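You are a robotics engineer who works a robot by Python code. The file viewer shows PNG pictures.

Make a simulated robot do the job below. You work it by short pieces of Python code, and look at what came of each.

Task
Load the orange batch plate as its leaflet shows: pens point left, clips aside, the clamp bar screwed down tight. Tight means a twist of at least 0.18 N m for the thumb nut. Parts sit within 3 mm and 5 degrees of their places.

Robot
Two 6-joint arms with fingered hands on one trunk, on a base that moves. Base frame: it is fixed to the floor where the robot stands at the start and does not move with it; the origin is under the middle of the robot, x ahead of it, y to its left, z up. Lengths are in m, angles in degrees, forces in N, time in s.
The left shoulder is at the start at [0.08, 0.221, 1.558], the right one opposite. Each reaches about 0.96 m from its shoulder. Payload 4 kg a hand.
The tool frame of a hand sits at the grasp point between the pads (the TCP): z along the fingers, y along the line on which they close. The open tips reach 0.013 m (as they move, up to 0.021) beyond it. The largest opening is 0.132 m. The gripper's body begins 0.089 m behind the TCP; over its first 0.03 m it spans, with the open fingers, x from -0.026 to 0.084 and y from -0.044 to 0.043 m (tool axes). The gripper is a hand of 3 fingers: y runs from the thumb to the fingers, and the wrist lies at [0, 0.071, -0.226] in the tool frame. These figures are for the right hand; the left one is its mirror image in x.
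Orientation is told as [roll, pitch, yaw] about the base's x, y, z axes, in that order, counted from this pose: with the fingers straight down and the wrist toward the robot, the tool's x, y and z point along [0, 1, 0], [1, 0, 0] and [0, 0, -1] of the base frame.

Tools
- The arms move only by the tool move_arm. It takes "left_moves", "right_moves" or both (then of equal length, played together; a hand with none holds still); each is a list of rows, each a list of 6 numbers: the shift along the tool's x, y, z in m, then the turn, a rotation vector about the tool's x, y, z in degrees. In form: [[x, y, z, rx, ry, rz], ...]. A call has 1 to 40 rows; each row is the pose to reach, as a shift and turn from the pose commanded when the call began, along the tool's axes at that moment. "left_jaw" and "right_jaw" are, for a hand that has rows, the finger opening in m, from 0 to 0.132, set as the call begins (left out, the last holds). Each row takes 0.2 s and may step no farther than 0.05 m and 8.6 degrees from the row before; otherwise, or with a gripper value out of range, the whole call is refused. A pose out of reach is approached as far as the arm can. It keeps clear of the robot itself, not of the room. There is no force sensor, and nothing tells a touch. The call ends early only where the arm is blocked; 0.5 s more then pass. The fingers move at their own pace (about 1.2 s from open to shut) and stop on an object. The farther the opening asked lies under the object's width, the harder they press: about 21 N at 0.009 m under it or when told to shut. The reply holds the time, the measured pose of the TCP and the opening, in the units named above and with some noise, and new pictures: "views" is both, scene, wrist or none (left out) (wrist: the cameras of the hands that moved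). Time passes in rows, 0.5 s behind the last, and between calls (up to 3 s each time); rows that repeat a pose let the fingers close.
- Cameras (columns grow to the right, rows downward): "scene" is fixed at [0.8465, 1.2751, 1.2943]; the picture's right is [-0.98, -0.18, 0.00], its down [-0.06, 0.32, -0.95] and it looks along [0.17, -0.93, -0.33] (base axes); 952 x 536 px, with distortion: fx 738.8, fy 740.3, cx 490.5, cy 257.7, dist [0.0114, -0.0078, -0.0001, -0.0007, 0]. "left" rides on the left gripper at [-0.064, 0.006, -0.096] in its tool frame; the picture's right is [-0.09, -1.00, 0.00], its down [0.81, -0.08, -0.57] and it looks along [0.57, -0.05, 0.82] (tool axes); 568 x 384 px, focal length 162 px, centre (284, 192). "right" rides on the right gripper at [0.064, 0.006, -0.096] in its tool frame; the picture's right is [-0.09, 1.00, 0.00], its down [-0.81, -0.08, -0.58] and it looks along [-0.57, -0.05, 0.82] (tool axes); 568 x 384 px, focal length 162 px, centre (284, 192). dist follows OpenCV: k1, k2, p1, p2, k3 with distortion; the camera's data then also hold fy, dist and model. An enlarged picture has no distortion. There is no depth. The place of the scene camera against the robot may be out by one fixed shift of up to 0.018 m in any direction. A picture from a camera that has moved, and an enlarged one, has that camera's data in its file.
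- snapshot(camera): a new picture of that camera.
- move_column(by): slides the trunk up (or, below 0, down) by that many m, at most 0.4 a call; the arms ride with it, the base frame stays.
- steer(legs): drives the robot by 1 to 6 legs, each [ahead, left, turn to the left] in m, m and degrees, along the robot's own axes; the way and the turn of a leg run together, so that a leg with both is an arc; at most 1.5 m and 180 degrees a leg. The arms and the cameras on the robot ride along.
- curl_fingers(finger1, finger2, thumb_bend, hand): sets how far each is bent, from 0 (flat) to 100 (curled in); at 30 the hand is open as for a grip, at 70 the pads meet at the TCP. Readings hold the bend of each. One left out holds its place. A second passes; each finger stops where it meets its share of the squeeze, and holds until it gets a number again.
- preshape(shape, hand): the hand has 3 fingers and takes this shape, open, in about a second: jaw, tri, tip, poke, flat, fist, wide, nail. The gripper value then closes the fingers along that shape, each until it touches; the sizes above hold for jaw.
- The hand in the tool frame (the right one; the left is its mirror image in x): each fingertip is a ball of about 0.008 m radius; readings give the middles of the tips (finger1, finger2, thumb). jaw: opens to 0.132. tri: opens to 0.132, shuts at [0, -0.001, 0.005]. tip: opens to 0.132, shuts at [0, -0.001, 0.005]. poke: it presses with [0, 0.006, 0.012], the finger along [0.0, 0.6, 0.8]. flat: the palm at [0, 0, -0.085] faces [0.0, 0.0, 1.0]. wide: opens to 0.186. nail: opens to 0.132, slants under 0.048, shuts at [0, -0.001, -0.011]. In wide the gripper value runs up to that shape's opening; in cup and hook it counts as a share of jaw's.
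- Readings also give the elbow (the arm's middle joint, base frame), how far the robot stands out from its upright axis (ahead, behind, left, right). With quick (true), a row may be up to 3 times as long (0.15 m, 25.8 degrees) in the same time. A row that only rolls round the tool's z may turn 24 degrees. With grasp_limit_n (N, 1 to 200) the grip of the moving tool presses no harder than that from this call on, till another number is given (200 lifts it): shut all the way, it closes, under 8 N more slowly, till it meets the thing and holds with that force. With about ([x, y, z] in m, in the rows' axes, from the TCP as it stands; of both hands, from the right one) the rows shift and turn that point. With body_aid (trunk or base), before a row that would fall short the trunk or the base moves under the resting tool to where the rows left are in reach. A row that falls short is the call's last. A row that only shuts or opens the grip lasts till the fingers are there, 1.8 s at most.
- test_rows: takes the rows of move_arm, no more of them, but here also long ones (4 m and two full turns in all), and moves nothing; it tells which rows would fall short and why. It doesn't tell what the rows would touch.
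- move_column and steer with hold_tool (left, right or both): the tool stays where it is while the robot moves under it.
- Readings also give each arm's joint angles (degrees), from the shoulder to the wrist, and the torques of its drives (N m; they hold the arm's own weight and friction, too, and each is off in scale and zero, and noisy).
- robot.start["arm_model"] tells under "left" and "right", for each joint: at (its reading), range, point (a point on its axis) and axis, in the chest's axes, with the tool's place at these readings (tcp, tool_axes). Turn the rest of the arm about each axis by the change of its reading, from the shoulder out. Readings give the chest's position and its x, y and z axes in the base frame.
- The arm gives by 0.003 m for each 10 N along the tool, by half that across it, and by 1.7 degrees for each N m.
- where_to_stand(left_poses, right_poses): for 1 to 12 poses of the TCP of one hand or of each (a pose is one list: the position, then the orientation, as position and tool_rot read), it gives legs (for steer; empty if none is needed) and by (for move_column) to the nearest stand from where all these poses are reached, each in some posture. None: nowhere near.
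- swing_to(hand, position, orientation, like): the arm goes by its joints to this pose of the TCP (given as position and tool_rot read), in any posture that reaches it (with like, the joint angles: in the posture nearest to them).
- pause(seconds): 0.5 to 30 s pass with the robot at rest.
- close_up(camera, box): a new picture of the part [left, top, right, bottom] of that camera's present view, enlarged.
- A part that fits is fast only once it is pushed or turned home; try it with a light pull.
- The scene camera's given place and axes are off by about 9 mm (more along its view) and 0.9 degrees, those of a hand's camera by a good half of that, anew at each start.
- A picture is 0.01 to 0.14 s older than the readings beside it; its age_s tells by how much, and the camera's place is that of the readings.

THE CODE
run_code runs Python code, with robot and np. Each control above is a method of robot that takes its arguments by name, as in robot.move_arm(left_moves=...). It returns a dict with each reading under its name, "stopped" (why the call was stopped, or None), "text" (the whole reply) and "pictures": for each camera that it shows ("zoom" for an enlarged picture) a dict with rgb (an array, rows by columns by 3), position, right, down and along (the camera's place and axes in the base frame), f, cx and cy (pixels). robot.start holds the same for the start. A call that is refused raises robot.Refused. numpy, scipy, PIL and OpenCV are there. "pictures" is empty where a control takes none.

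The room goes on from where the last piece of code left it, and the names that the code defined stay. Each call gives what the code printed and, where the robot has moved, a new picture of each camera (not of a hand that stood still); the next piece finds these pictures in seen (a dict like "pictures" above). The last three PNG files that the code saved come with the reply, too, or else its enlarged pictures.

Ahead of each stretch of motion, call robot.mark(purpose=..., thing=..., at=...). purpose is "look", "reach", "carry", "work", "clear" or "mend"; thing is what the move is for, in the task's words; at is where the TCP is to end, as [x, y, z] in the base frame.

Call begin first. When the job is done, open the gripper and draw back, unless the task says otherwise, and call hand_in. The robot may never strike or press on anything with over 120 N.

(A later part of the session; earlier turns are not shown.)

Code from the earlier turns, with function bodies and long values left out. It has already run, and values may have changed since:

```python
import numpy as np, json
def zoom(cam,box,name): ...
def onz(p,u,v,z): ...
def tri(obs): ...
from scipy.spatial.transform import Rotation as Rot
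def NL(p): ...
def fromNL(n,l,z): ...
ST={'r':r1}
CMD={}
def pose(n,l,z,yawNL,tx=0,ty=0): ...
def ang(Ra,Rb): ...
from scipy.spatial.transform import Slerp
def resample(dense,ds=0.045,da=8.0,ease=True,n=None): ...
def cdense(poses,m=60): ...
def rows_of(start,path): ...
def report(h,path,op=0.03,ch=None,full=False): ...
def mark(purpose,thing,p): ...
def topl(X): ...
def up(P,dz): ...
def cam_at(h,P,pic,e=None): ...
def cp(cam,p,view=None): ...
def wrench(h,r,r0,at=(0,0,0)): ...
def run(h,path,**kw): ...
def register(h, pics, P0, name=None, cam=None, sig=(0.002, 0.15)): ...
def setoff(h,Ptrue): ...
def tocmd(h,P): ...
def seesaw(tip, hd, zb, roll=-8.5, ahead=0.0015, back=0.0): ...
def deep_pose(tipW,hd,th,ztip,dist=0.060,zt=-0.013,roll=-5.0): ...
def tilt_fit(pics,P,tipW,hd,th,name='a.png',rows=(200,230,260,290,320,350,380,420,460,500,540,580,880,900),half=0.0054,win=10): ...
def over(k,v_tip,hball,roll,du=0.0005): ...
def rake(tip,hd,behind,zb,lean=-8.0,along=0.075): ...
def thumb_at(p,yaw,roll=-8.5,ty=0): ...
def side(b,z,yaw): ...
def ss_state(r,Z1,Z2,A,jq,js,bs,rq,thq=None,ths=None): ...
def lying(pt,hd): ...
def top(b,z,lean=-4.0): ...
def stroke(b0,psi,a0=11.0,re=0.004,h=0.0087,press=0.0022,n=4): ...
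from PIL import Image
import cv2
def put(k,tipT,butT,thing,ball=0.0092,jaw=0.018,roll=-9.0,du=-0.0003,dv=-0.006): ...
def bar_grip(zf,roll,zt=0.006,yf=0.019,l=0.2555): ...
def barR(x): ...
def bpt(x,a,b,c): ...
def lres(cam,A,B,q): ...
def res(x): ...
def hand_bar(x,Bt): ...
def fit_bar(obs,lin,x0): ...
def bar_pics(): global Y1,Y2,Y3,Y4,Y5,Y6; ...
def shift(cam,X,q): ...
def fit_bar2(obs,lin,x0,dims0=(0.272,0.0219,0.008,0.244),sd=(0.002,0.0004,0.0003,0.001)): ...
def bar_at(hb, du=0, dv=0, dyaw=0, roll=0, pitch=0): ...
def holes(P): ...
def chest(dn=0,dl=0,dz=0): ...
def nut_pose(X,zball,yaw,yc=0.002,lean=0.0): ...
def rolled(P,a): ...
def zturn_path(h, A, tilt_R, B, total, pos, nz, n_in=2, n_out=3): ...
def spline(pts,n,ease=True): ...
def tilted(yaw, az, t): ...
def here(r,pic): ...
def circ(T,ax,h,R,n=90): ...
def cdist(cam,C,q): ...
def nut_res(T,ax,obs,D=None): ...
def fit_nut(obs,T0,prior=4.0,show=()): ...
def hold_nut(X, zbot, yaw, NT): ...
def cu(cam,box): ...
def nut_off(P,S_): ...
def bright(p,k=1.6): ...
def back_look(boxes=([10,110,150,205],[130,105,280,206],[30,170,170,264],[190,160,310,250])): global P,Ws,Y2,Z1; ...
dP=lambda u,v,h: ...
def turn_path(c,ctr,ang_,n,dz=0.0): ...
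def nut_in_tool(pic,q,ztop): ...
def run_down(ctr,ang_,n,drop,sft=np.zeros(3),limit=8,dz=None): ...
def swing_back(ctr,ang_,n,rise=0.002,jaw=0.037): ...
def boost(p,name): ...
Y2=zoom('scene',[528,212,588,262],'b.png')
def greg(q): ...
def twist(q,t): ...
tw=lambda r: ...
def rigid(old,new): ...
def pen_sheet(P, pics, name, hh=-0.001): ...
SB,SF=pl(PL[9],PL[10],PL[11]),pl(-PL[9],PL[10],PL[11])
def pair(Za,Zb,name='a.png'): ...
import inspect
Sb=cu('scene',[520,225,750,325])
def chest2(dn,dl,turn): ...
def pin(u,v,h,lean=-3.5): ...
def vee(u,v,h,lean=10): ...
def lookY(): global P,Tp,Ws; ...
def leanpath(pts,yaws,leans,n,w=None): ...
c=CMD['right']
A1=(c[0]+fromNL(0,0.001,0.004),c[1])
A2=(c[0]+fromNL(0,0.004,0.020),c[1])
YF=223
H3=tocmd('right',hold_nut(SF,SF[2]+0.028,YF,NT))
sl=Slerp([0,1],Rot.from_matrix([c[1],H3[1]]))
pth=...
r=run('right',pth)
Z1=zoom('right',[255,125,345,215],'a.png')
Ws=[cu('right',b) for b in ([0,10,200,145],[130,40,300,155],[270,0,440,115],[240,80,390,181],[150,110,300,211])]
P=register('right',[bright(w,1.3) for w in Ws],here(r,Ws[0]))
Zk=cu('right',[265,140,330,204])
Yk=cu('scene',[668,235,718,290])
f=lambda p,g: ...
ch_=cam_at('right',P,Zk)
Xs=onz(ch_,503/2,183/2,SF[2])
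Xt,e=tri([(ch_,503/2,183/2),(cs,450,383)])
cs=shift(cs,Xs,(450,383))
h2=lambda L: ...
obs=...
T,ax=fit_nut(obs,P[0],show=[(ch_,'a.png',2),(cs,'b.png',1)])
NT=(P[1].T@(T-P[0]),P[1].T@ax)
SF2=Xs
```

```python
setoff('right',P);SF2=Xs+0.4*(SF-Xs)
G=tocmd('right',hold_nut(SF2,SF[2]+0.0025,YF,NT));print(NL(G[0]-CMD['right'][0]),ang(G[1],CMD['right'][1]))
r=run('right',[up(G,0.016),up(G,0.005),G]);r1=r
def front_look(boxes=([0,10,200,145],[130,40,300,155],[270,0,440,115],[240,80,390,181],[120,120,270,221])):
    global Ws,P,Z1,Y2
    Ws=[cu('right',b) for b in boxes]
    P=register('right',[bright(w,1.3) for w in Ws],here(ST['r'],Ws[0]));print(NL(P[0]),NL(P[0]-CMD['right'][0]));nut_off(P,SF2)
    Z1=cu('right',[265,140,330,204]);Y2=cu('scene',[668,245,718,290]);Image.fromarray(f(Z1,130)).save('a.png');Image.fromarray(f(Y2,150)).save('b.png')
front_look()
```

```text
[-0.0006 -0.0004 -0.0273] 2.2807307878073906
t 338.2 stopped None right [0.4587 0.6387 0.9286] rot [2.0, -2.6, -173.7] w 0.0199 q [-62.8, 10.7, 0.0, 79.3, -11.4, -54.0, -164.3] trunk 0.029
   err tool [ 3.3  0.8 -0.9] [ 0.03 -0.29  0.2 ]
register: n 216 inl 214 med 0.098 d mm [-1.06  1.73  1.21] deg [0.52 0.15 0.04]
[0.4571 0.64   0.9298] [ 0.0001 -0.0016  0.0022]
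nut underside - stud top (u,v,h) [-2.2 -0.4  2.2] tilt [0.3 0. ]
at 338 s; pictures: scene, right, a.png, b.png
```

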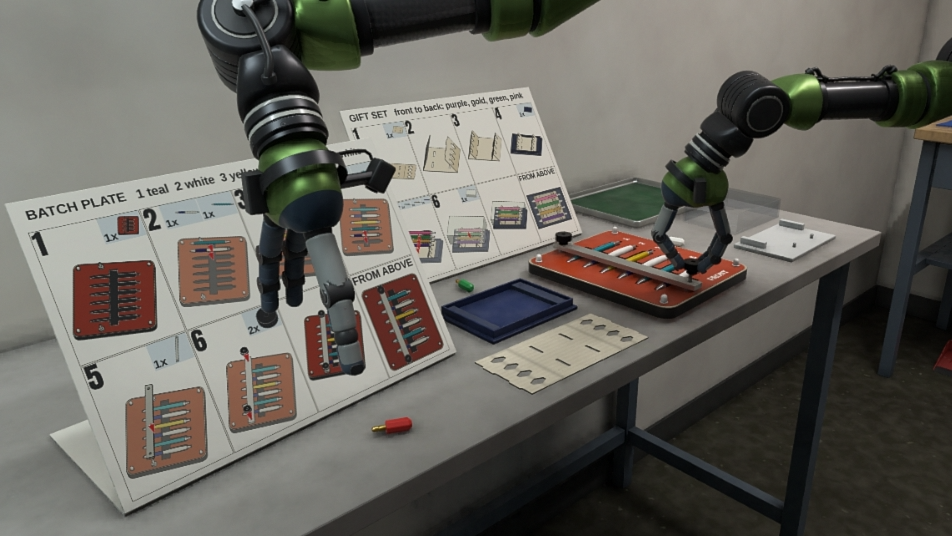

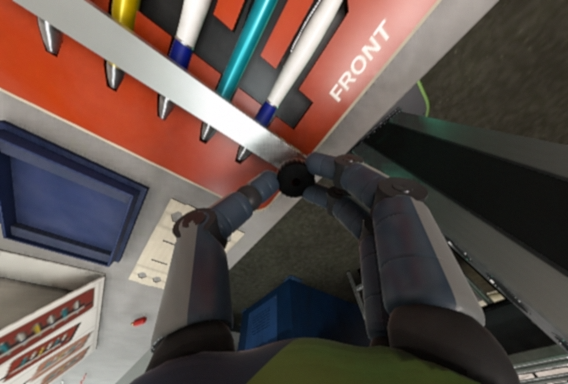

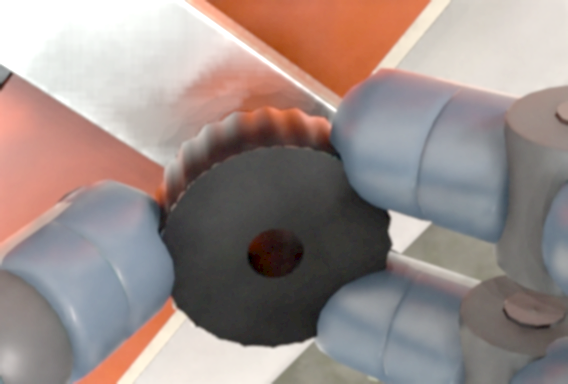

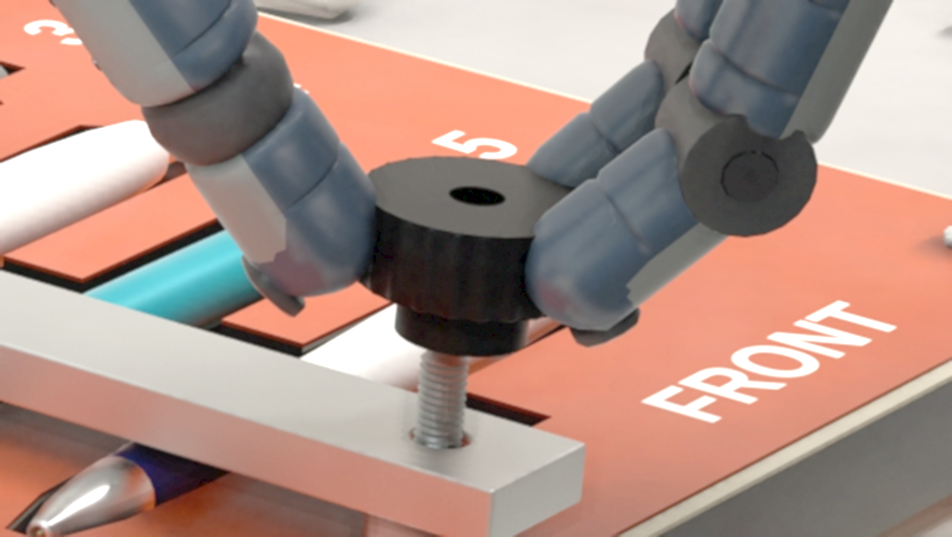

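```python
c=CMD['right'];G=(c[0]+dP(0.0021,0.0004,-0.0005),c[1]);r=run('right',[G]);front_look()
```

```text
t 338.7 stopped None right [0.4601 0.6399 0.9277] rot [2.0, -2.6, -173.7] w 0.0199 q [-62.6, 10.9, 0.0, 78.9, -11.3, -53.8, -164.4] trunk 0.029
   err tool [ 2.3  0.7 -0.5] [ 0.03 -0.29  0.2 ]
register: n 219 inl 214 med 0.092 d mm [-1.27  1.08  1.65] deg [0.57 0.1  0.03]
[0.4586 0.6406 0.9289] [-0.0005 -0.0014  0.0018]
nut underside - stud top (u,v,h) [-0.6  0.2  1.3] tilt [ 0.3 -0.1]
at 339 s; pictures: scene, a.png, b.png
```

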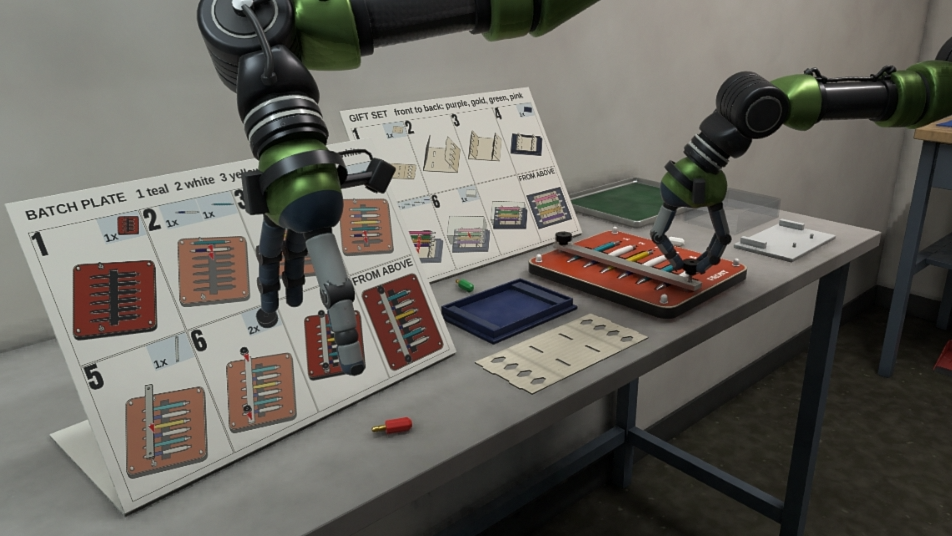

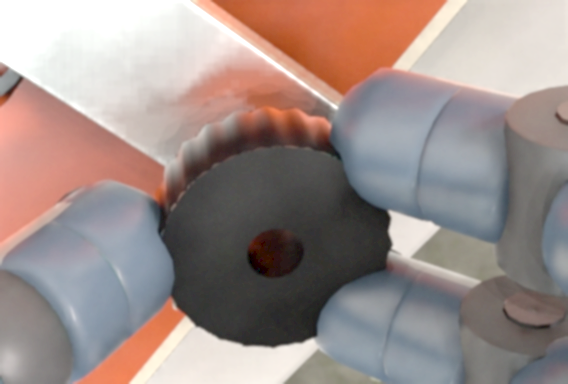

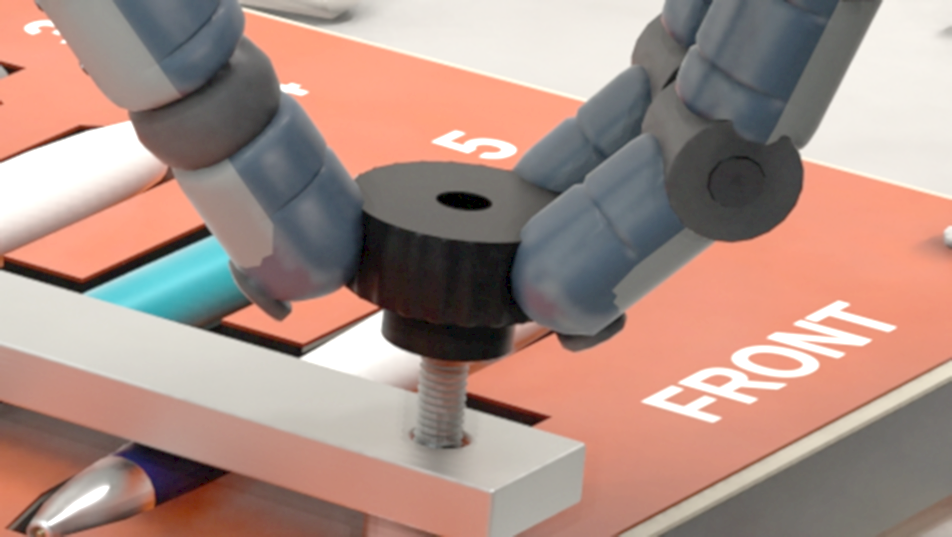

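```python
c=CMD['right'];r1=r;G=(c[0]+dP(0.0005,0.0,-0.0052),c[1]);r=run('right',[up(G,0.004),up(G,0.002),G]);print(wrench('right',r,r1)[0],r['right_fingertips']);front_look()
```

```text
t 339.7 stopped None right [0.461  0.6393 0.9209] rot [2.0, -2.7, -173.7] w 0.0197 q [-62.5, 11.0, 0.0, 77.7, -11.4, -52.7, -164.3] trunk 0.029
   err tool [2.9 0.7 1.1] [-0.07 -0.29  0.2 ]
[-0.4  0.4 -0.3] [[0.0115, 0.0186, 0.0049], [-0.012, 0.0155, 0.0041], [0.0002, -0.0169, 0.0035]]
register: n 214 inl 210 med 0.085 d mm [-1.58  1.02  1.14] deg [0.5  0.12 0.04]
[0.4589 0.6401 0.9226] [-0.0007 -0.002   0.0008]
nut underside - stud top (u,v,h) [-0.3 -0.4 -5. ] tilt [0.3 0. ]
at 340 s; pictures: scene, right, a.png, b.png
```

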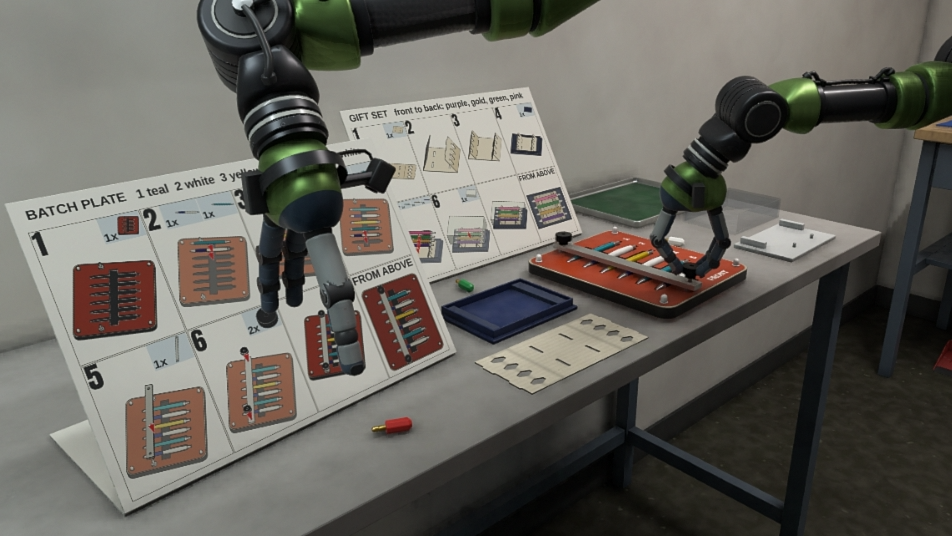

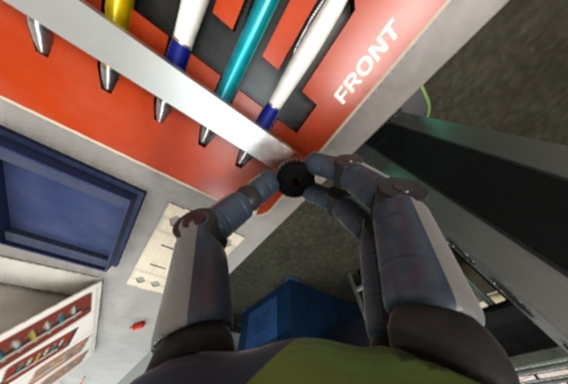

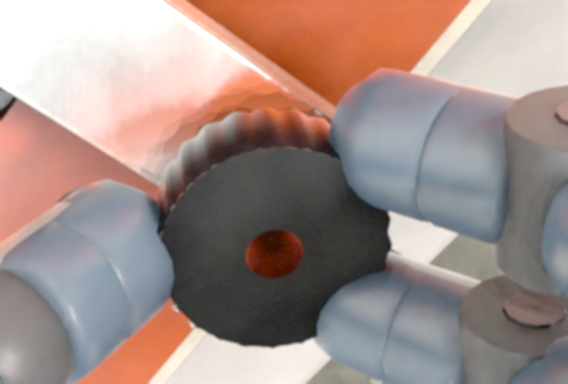

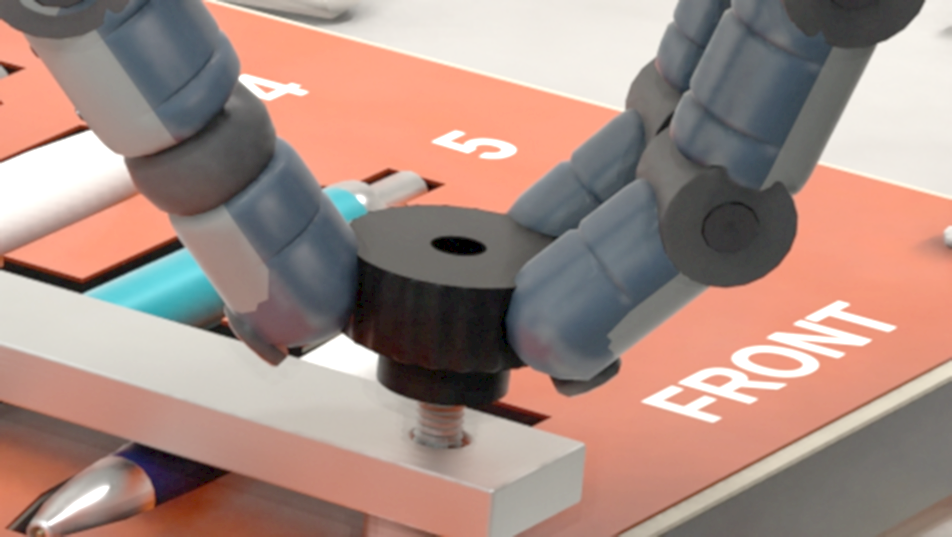

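```python
def turn_e(c,ctr,a,n,dz=0.0):
    w=np.r_[0.5,np.ones(n-2),0.5];o=[]
    for s in np.cumsum(w)/w.sum():
        Rz_=Rot.from_rotvec([0,0,-a*s],degrees=True).as_matrix();p=ctr+Rz_@(c[0]-ctr);p[2]=c[0][2]+dz*s;o.append((p,Rz_@c[1]))
    return o
c=CMD['right'];G=(c[0]+dP(0.0002,0.0003,-0.0033),c[1]);ctrF=G[0]+G[1]@(NT[0]-NT[1]*0.008)
st=turn_e(G,ctrF,330,20,-0.0009)
report('right',st[::3]+[st[-1]],full=True);print(robot.test_rows(right_moves=rows_of(c,[G]+st))['text'])
r1=r;r=run('right',[up(G,0.0015),G]);print(wrench('right',r,r1)[0],r['right_fingertips']);front_look()
```

```text
[0.46  0.642 0.919] [  2.  -3. 214.] [ -63.   12.    0.   76.  -18.  -54. -153.]
[0.461 0.639 0.918] [  2.  -3. 162.] [-66.  19.   0.  65. -37. -79. -99.]
[0.46  0.637 0.918] [  2.  -3. 110.] [ -64.   29.    0.   50.  -29. -103.  -54.]
[0.457 0.637 0.918] [ 2. -3. 58.] [ -59.   34.    0.   42.   -2. -113.   -7.]
[0.455 0.639 0.918] [ 2. -3.  6.] [ -55.   28.    0.   52.   26. -107.   42.]
[0.455 0.642 0.918] [  2.  -3. -46.] [-53.  18.   0.  67.  38. -83.  87.]
[0.458 0.643 0.918] [  2.  -3. -98.] [-57.  11.   0.  77.  21. -56. 141.]
[0.458 0.643 0.918] [   2.   -3. -107.] [-58.  11.   0.  77.  15. -53. 152.]
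right 8 rows, joint margin 2.0 {'wall': 0.407, 'leaf2': 0.296, 'leaf1': 0.309, 'box': 0.327, 'nuts': 0.199, 'studs': -0.0}
every row is in reach
right fingertips at the last pose, as now bent (base frame): [[0.742, 0.221, 0.915], [0.731, 0.242, 0.915], [0.764, 0.251, 0.915]]
t 340.7 stopped None right [0.4612 0.6386 0.9196] rot [2.0, -2.6, -173.7] w 0.019 q [-62.5, 11.0, 0.0, 77.2, -11.5, -52.1, -164.2] trunk 0.029
   err tool [ 3.8  1.5 -0.8] [ 0.03 -0.29  0.2 ]
[ 1.2 -0.8  1.1] [[0.012, 0.0164, 0.0035], [-0.0125, 0.0152, 0.0052], [0.0002, -0.0169, 0.0035]]
register: n 214 inl 210 med 0.079 d mm [-1.95  1.81  0.64] deg [0.54 0.09 0.09]
[0.4591 0.6393 0.9192] [-0.0006 -0.003   0.0006]
nut underside - stud top (u,v,h) [-0.1 -1.1 -8.4] tilt [ 0.3 -0.1]
at 341 s; pictures: scene, right, a.png, b.png
```

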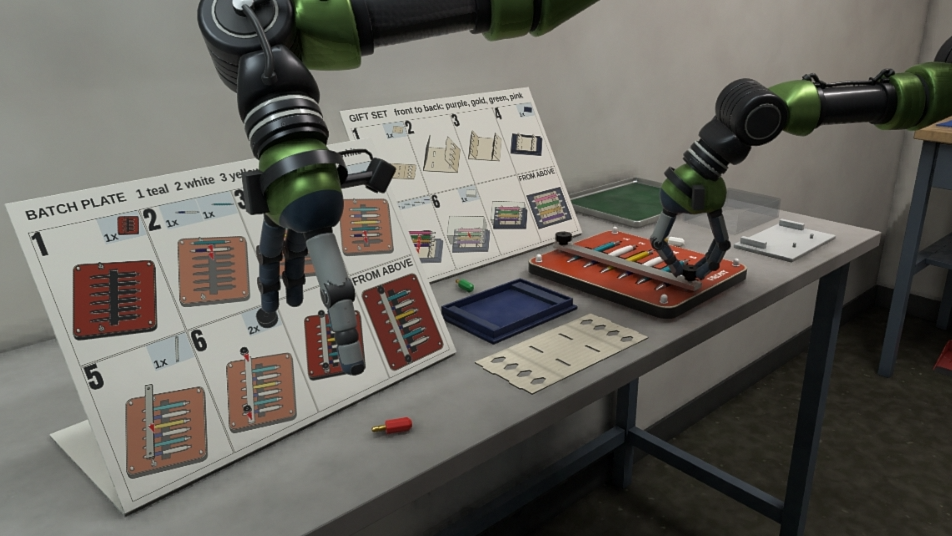

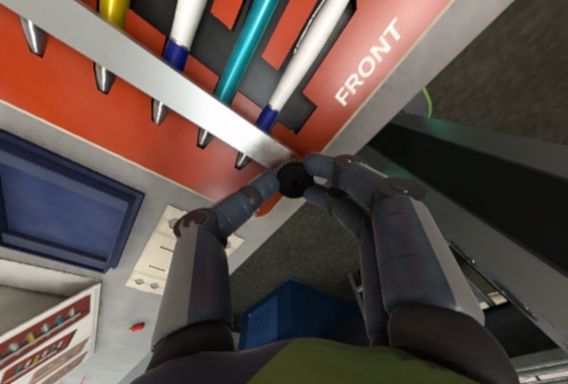

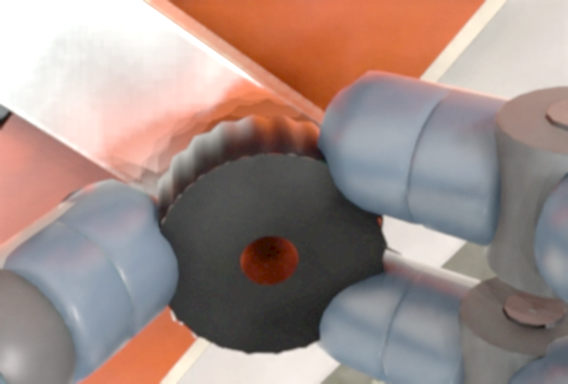

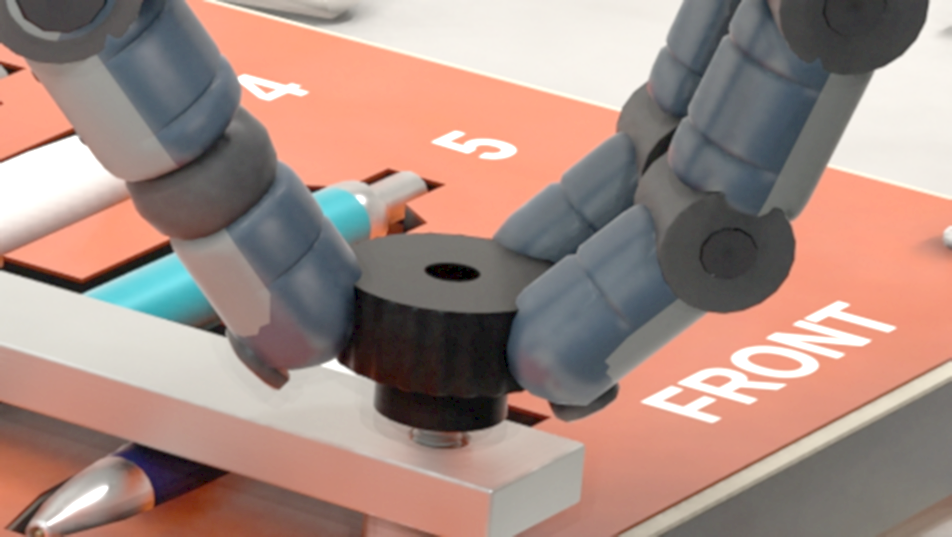

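```python
Xn=onz(cam_at('right',P,Z1),269.5,260,0.9188);nt=P[1].T@(Xn-P[0]);print(nt*1e3,(topl(Xn)-topl(SF2))*1e3)
c=CMD['right'];here_c=c[0]+c[1]@nt;ctrF=SF2-fromNL(0.0,-0.0024,0);print(NL(here_c),NL(ctrF))
d=ctrF-here_c;d[2]=0;G=(c[0]+d,c[1]);st=turn_e(G,ctrF,340,20,-0.0009);report('right',st)
mark('work','front thumb nut',st[-1][0]);Sa=cu('scene',[520,225,750,325])
r=run('right',st,jaw=0.0,grasp_limit_n=8);print(r['right_fingertips'],r['right_joint torques']);tw(r)
def chk():
    global Z1,Y2,Sb
    Z1=cu('right',[265,140,330,204]);Y2=cu('scene',[668,245,718,290]);Image.fromarray(f(Z1,130)).save('a.png');Image.fromarray(f(Y2,150)).save('b.png')
    Sb=cu('scene',[520,225,750,325]);g=lambda p,b:cv2.cvtColor(p['rgb'],cv2.COLOR_RGB2GRAY)[b[1]:b[3],b[0]:b[2]].astype(np.float32)
    o=[]
    for b in ([50,165,110,225],[365,52,425,110],[565,335,625,395],[865,185,925,245]):
        M=np.eye(2,3,dtype=np.float32)
        try: cc,M=cv2.findTransformECC(g(Sa,b),g(Sb,b),M,cv2.MOTION_TRANSLATION);o.append((M[:,2].round(1).tolist(),round(cc,2)))
        except Exception as e: o.append(None)
    print('corner shifts px (3 px = 1 mm)',o)
chk()
```

```text
[-0.4642  2.3573  0.4783] [-0.123   0.0593  9.9505]
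[0.4577 0.641  0.9182] [0.4572 0.6404 0.9088]
right 20 rows, joint margin 2.1 {'wall': 0.408, 'leaf2': 0.295, 'leaf1': 0.307, 'box': 0.324, 'nuts': 0.199, 'studs': -0.001}
t 345.3 stopped None right [0.4619 0.6391 0.9183] rot [2.1, -2.3, -153.5] w 0.019 q [-60.0, 10.4, 0.0, 77.8, 6.0, -50.7, 166.6] trunk 0.029
   err tool [ 4.3  1.5 -0.4] [ 0.33 -0.18  0.01]
[[0.0125, 0.0172, 0.0052], [-0.0123, 0.0162, 0.0041], [0.0002, -0.0169, 0.0035]] [-2.71, 14.44, 0.07, 8.79, 0.88, 0.95, 0.19]
force [-3.4 -2.8  0.2] twist 0.07 +- 0.04 dt [-2.66  0.85  0.46  0.38]
corner shifts px (3 px = 1 mm) [([0.0, -0.0], 1.0), ([0.0, 0.0], 1.0), ([0.20000000298023224, 0.10000000149011612], 0.98), ([0.10000000149011612, -0.10000000149011612], 1.0)]
at 345 s; pictures: scene, right, a.png, b.png
```

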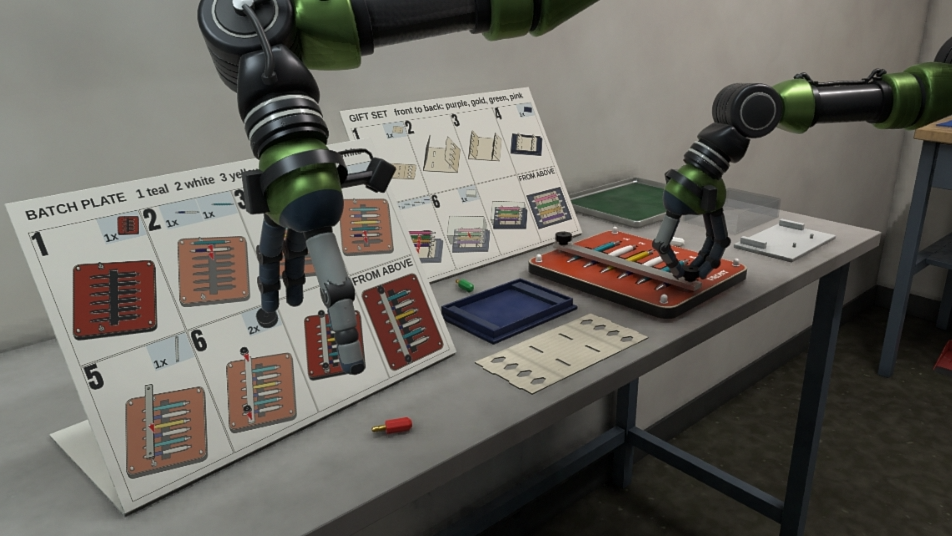

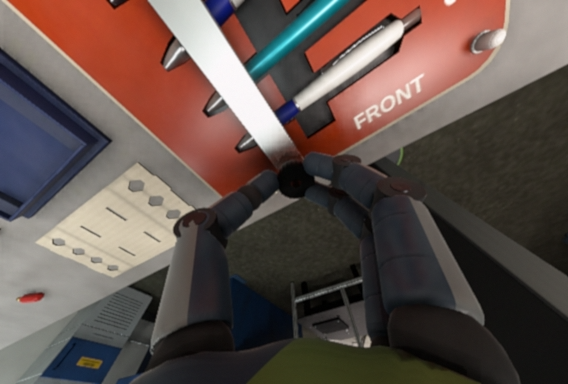

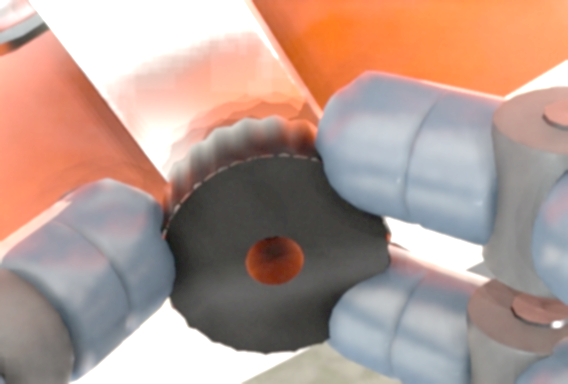

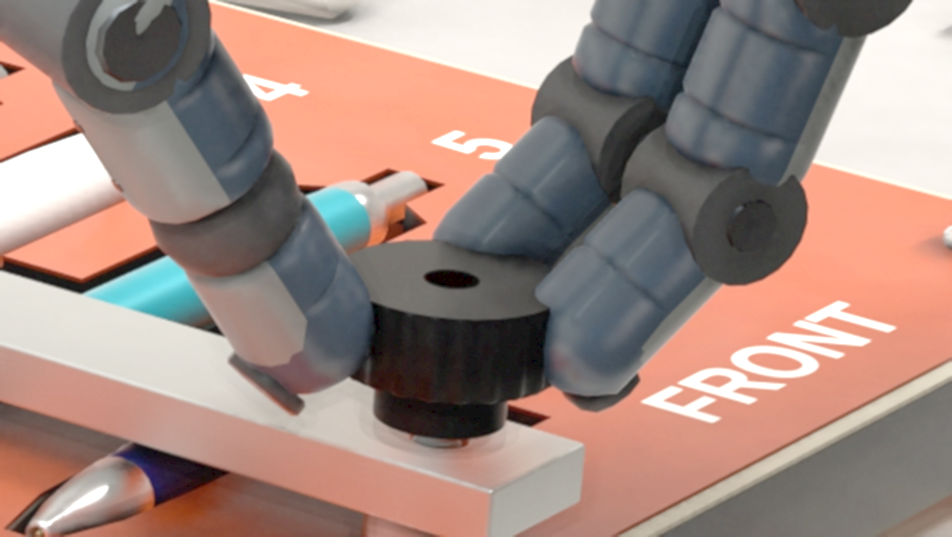

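```python
def std(yaw,z,lean=-2.5):
    R=pose(0,0,0,yaw,lean)[1];p=ctrF-R@np.array([0,0.002,0.004]);p[2]=z;return p,R
def back_rows(y0,y1,z0,zs,z1,n=16):
    c=CMD['right'];S=std(y0,z0);dR=Rot.from_matrix(S[1].T@c[1]).as_rotvec();dp=c[0]-S[0]
    w=np.r_[0.6,np.ones(n-2),0.6];o=[up(c,0.0008)]
    for i,s in enumerate(np.cumsum(w)/w.sum()):
        p,R=std(y0+(y1-y0)*s,zs if i<n-1 else z1);k=max(0,1-(i+1)/5)
        o.append((p+dp*k*[1,1,0],R@Rot.from_rotvec(dR*k).as_matrix()))
    return o
z0=CMD['right'][0][2];print(z0)
bk_=back_rows(-117,223,z0,0.9195,0.9178,n=17);report('right',bk_)
r=run('right',bk_,jaw=0.037);r0=r;print(r['right_fingertips'],r['right_joint torques']);chk()
```

```text
0.9176456330106184
right 18 rows, joint margin 2.0 {'wall': 0.407, 'leaf2': 0.295, 'leaf1': 0.307, 'box': 0.321, 'nuts': 0.199, 'studs': 0.001}
t 350.4 stopped None right [0.4593 0.6398 0.9179] rot [0.2, -2.3, -173.5] w 0.0362 q [-61.8, 10.5, 0.0, 77.6, -9.2, -51.2, -165.2] trunk 0.029
   err tool [ 1.9  1.  -0.1] [0.2 0.2 0. ]
[[0.0116, 0.027, 0.0053], [-0.0125, 0.0256, 0.0045], [-0.0005, -0.0267, 0.0042]] [0.19, 13.14, 0.02, 7.76, -0.06, 0.54, -0.19]
corner shifts px (3 px = 1 mm) [([0.0, 0.0], 1.0), ([0.10000000149011612, 0.0], 1.0), ([-0.10000000149011612, 0.10000000149011612], 1.0), ([1.100000023841858, 0.30000001192092896], 0.97)]
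at 350 s; pictures: scene, right, a.png, b.png
```

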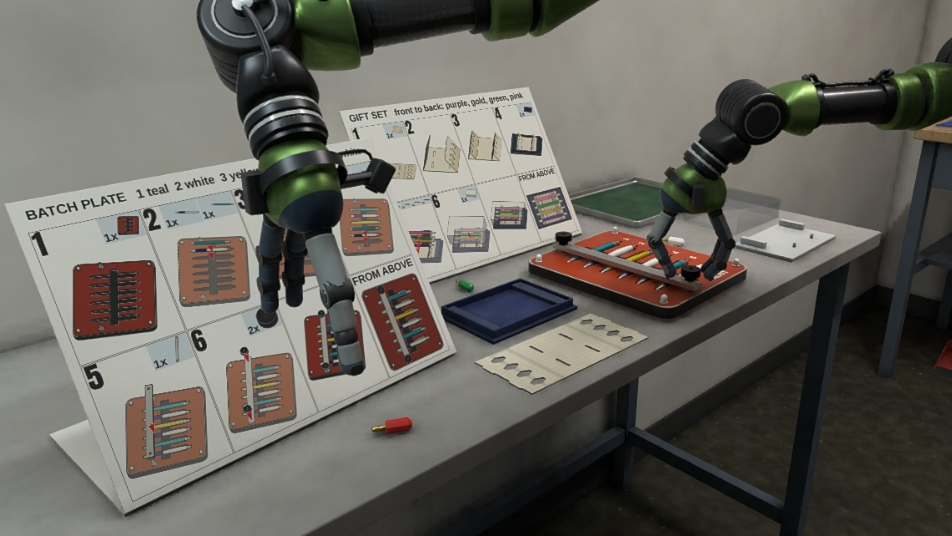

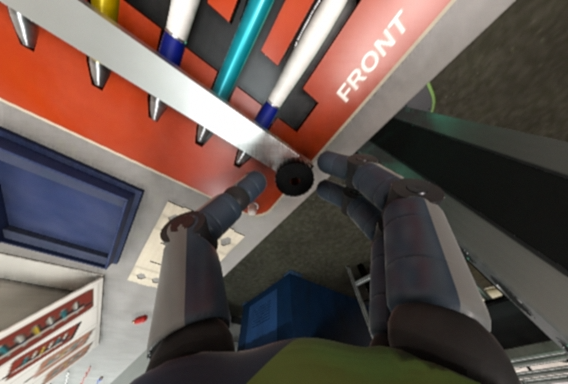

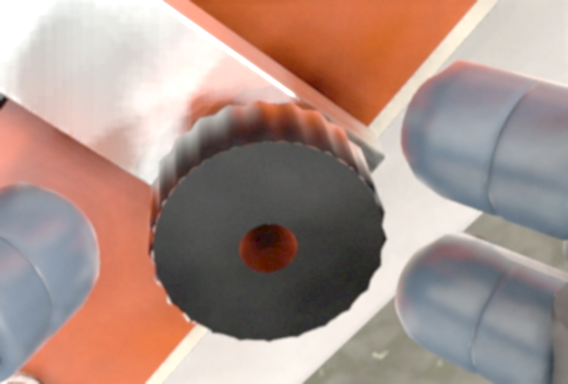

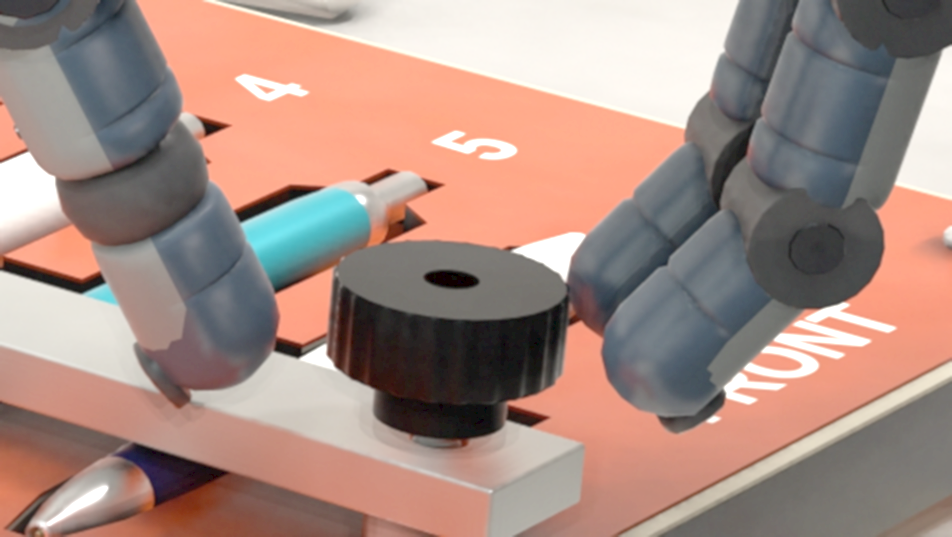

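```python
def stroke_f(a=340,n=20,limit=8,dz=None):
    global r
    c=CMD['right'];st=[c]+turn_e(c,ctrF,a,n,-a/360*0.001 if dz is None else dz);mark('work','front thumb nut',st[-1][0])
    r=run('right',st,jaw=0.0,grasp_limit_n=limit);print(r['right_fingertips'],r['right_joint torques']);tw(r)
stroke_f();chk()
```

```text
t 356.1 stopped None right [0.4593 0.6399 0.9179] rot [0.0, -2.4, -153.5] w 0.0206 q [-59.0, 10.7, 0.0, 77.1, 8.8, -50.9, 165.5] trunk 0.029
   err tool [ 2.1  1.7 -1. ] [ 0.1  0.  -0. ]
[[0.0123, 0.0193, 0.0045], [-0.0121, 0.0182, 0.0053], [0.0001, -0.0156, 0.0033]] [-0.01, 13.73, -0.44, 8.57, -0.08, 0.74, -0.21]
force [ 0.8 -1.1  0.4] twist 0.06 +- 0.04 dt [ 0.04 -0.15  0.26 -0.03]
corner shifts px (3 px = 1 mm) [([0.0, -0.10000000149011612], 1.0), ([-0.10000000149011612, -0.10000000149011612], 1.0), ([0.30000001192092896, -0.0], 0.98), ([0.0, -0.20000000298023224], 0.99)]
at 356 s; pictures: scene, right, a.png, b.png
```

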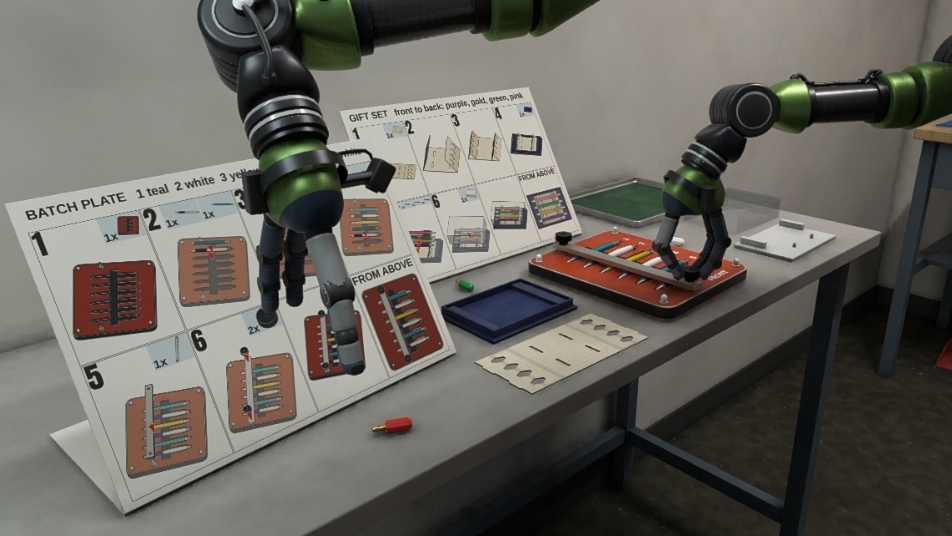

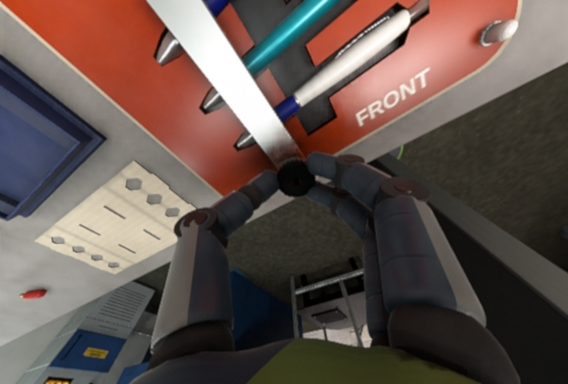

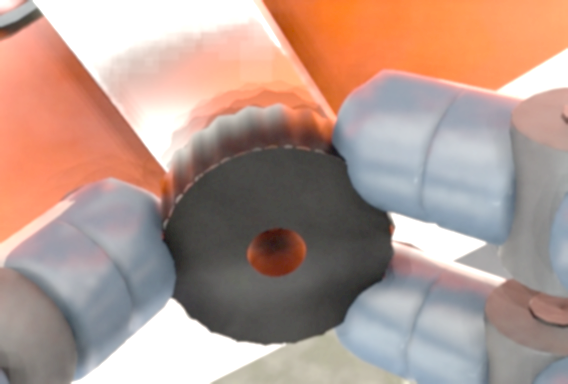

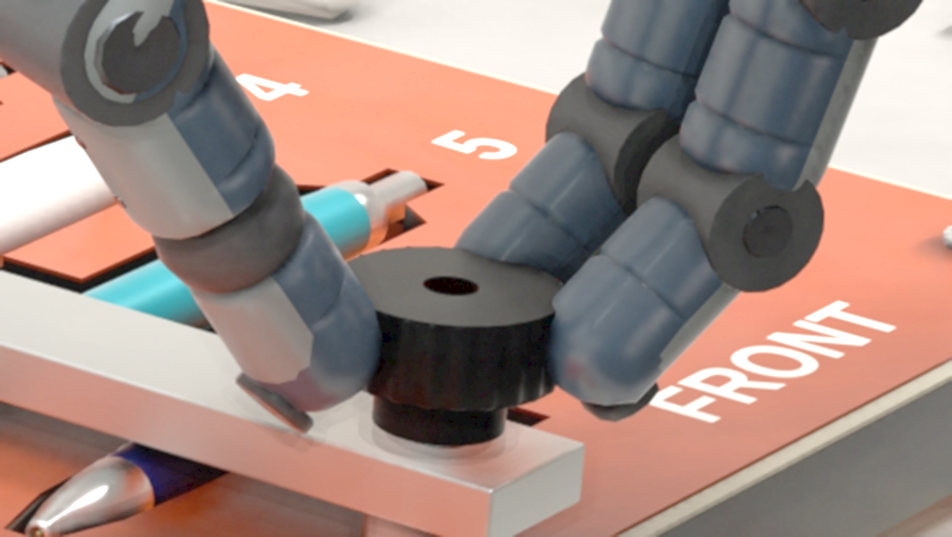

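```python
r=run('right',back_rows(-117,223,CMD['right'][0][2],0.9190,0.9170,n=17),jaw=0.037);print(r['right_joint torques'])
stroke_f();chk()
```

```text
Traceback (most recent call last):
  File "code339", line 1, in <module>
    r=run('right',back_rows(-117,223,CMD['right'][0][2],0.9190,0.9170,n=17),jaw=0.037);print(r['right_joint torques'])
  File "code57", line 4, in run
    return go(h,path,**kw)
  File "code22", line 75, in go
    r=robot.move_arm(**a,**kw);ST['r']=r;CMD[h]=path[-1]
Refused: row 18 steps farther than a row can; nothing moved
at 356 s; pictures: scene
```

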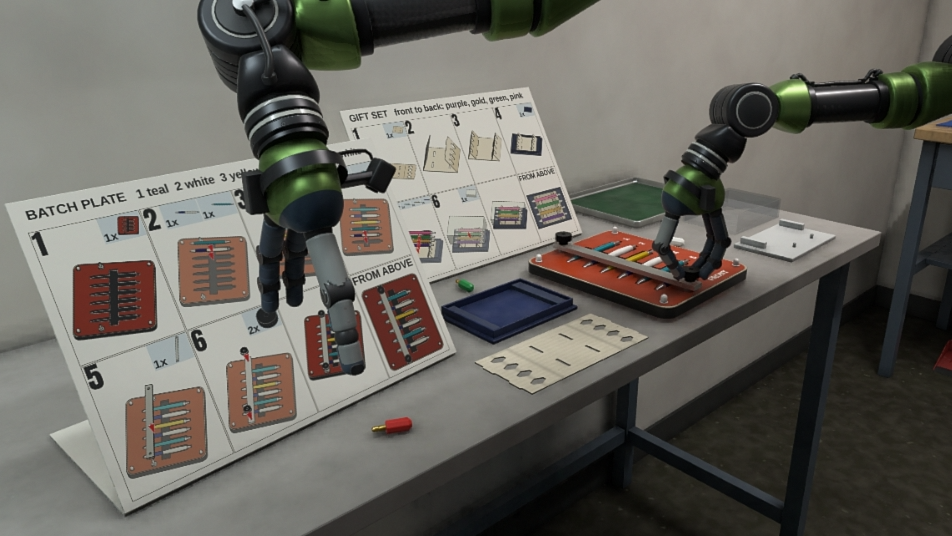

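```python
def back_rows(y0,y1,zs,z1,n=17):
    c=CMD['right'];S=std(y0,c[0][2]);dR=Rot.from_matrix(S[1].T@c[1]).as_rotvec();dp=c[0]-S[0];o=[up(c,0.0008)]
    ys=np.r_[np.linspace(y0+8,y1-8,n-1),y1]
    for i,y in enumerate(ys):
        p,R=std(y,zs if i<n-1 else z1);k=max(0,1-(i+1)/5);o.append((p+dp*k*[1,1,0],R@Rot.from_rotvec(dR*k).as_matrix()))
    return o
r=run('right',back_rows(-117,223,0.9190,0.9170),jaw=0.037);print(r['right_joint torques'])
stroke_f();chk()
```

```text
t 362.1 stopped None right [0.4596 0.639  0.9195] rot [0.1, -2.5, -173.5] w 0.0373 q [-61.7, 10.3, 0.0, 78.0, -8.9, -51.5, -165.4] trunk 0.029
   err tool [ 2.6  1.5 -2.4] [ 0.   0.1 -0. ]
[0.23, 13.73, -0.43, 6.97, 0.01, 0.45, -0.26]
t 367.6 stopped None right [0.4577 0.6393 0.9162] rot [-0.5, -2.6, -153.7] w 0.02 q [-58.8, 10.4, 0.0, 77.5, 9.2, -51.3, 165.6] trunk 0.029
   err tool [ 1.  3. -0.] [-0.1  -0.51  0.2 ]
[[0.0122, 0.0176, 0.005], [-0.0124, 0.0166, 0.0042], [-0.0001, -0.0169, 0.0044]] [-2.31, 13.38, -0.52, 7.85, 0.81, 0.43, 0.18]
force [-3.3 -0.8  0.9] twist 0.06 +- 0.04 dt [-2.26  0.73 -0.05  0.36]
corner shifts px (3 px = 1 mm) [([0.800000011920929, 0.20000000298023224], 0.99), ([0.10000000149011612, 0.0], 1.0), ([2.200000047683716, 0.10000000149011612], 0.98), ([0.800000011920929, -0.4000000059604645], 0.97)]
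at 368 s; pictures: scene, a.png, b.png
```

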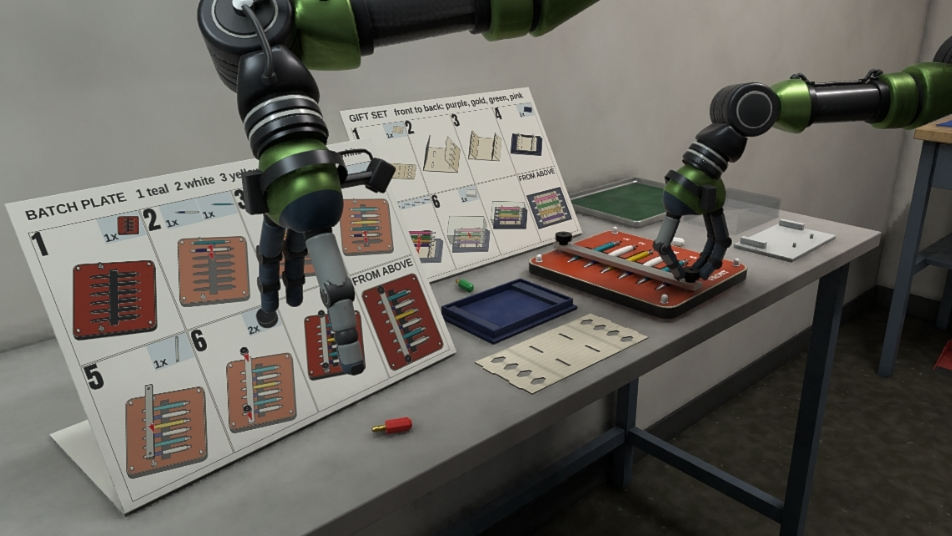

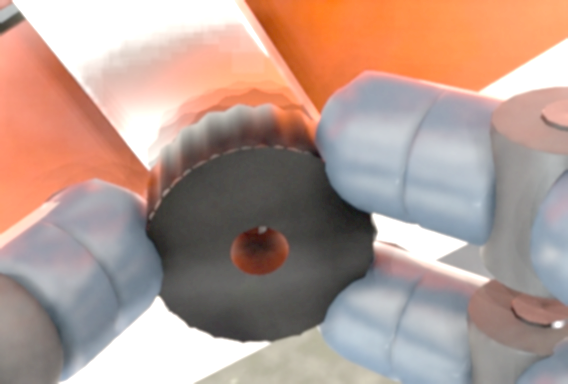

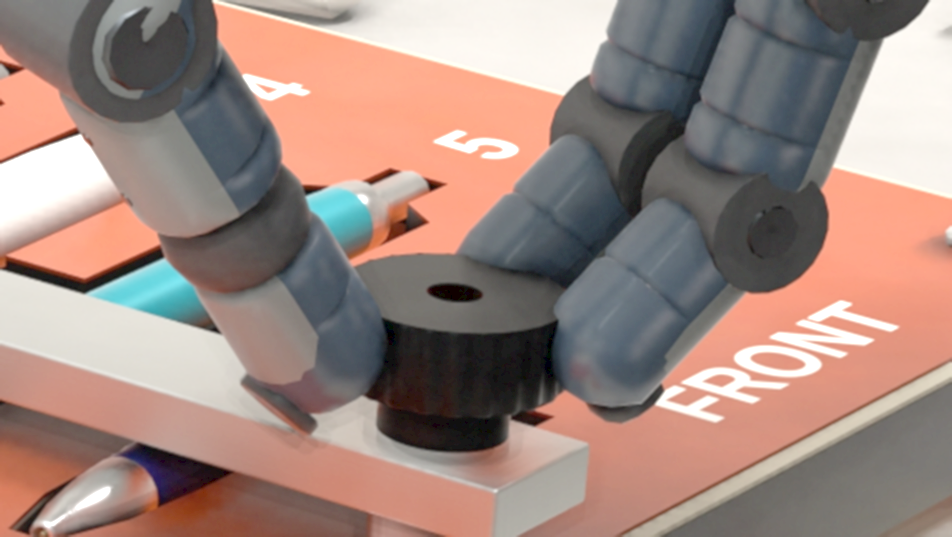

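```python
ctrF=ctrF+fromNL(-0.0004,-0.0002,0);Sa=Sb
r=run('right',back_rows(-117,223,0.9188,0.9165),jaw=0.037);print(r['right_joint torques'])
stroke_f(dz=-0.0006);chk()
```

```text
t 372.7 stopped None right [0.4592 0.6391 0.9168] rot [0.3, -2.5, -173.6] w 0.0374 q [-61.9, 10.4, 0.0, 77.6, -9.5, -51.3, -164.9] trunk 0.029
   err tool [ 2.4  1.2 -0.2] [-0.   0.3  0.1]
[0.64, 12.83, -0.15, 8.09, -0.06, 0.5, -0.24]
t 378.6 stopped None right [0.458  0.6399 0.9169] rot [-0.4, -2.1, -153.6] w 0.0202 q [-59.0, 10.1, 0.0, 77.8, 9.1, -50.9, 165.7] trunk 0.029
   err tool [ 1.2  1.9 -0.9] [ 0.4 -0.4  0.1]
[[0.0115, 0.017, 0.0047], [-0.012, 0.0162, 0.0041], [-0.0005, -0.0184, 0.0029]] [-2.73, 13.23, -0.53, 8.61, 1.06, 0.28, 0.33]
force [-4.4 -0.3  0.8] twist 0.11 +- 0.04 dt [-2.68  0.98 -0.2   0.51]
corner shifts px (3 px = 1 mm) [([0.800000011920929, 0.4000000059604645], 0.98), ([1.399999976158142, 0.4000000059604645], 0.98), ([0.800000011920929, 0.8999999761581421], 1.0), ([1.600000023841858, 0.800000011920929], 1.0)]
at 379 s; pictures: scene, a.png, b.png
```

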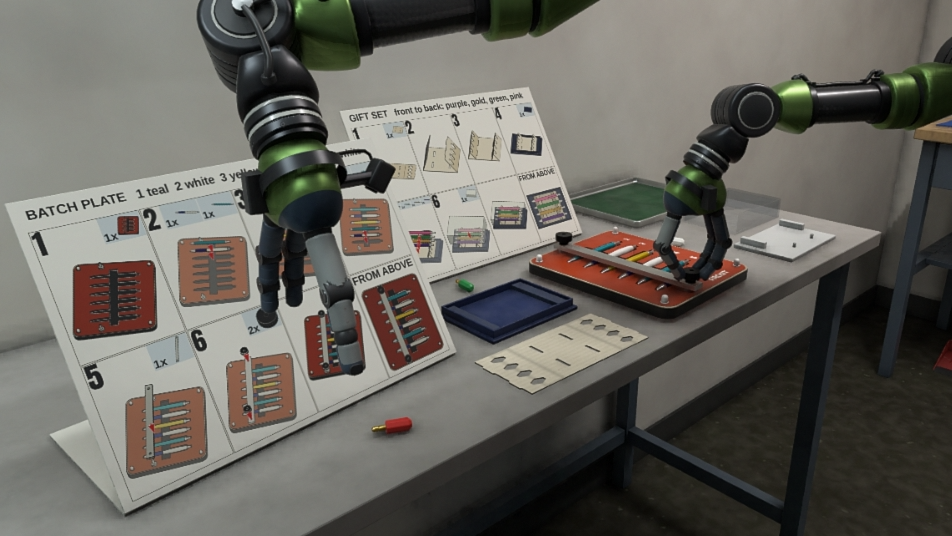

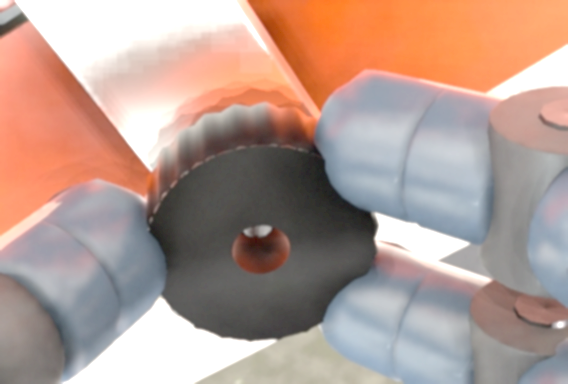

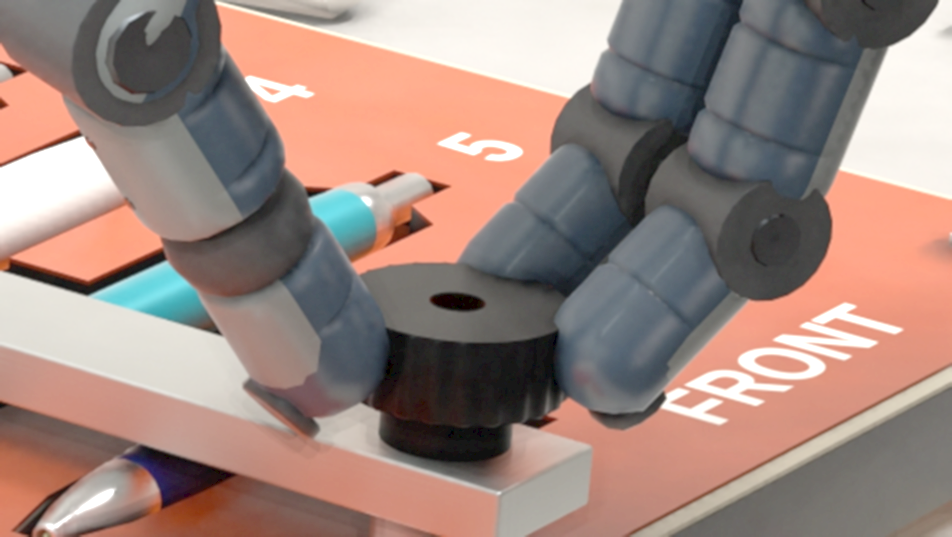

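```python
ctrF=ctrF+fromNL(-0.0004,0.0002,0);Sa=Sb
r=run('right',back_rows(-117,123,0.9188,0.9160,n=13),jaw=0.037);print(r['right_joint torques']);tw(r)
Ka=cu('scene',[668,245,718,290]);Image.fromarray(f(Ka,150)).save('c.png')
stroke_f(a=110,n=8,dz=-0.0002);chk()
```

```text
t 382.8 stopped None right [0.4609 0.6339 0.9185] rot [0.1, -2.3, 86.3] w 0.0362 q [-66.3, 25.4, 0.0, 56.0, -33.7, -98.4, -63.7] trunk 0.029
   err tool [-0.3 -5.6 -2.7] [0.2  0.09 0.2 ]
[-0.43, 17.12, -0.01, 6.66, -0.51, -0.14, -0.21]
force [-0.1  0.2 -1.9] twist -0.06 +- 0.04 dt [-0.38 -0.11  0.02 -0.03]
t 386.1 stopped None right [0.4545 0.6365 0.9166] rot [0.0, -2.2, -24.0] w 0.0192 q [-56.4, 30.2, 0.0, 48.0, 22.6, -108.4, 38.0] trunk 0.029
   err tool [-3.4 -0.6 -0.8] [ 0.3  -0.02  0.5 ]
[[0.0122, 0.0172, 0.005], [-0.0121, 0.0172, 0.0046], [0.0001, -0.0169, 0.004]] [-1.28, 17.48, -0.17, 6.74, 1.18, -0.49, -0.35]
force [ 2.5 -2.4 -2.1] twist 0.09 +- 0.04 dt [-1.23  0.92 -0.19 -0.17]
corner shifts px (3 px = 1 mm) [([0.0, 0.0], 1.0), ([0.0, 0.0], 1.0), ([-0.10000000149011612, -0.10000000149011612], 0.99), ([6.400000095367432, 2.0], 0.75)]
at 386 s; pictures: scene, right, c.png, a.png, b.png
```

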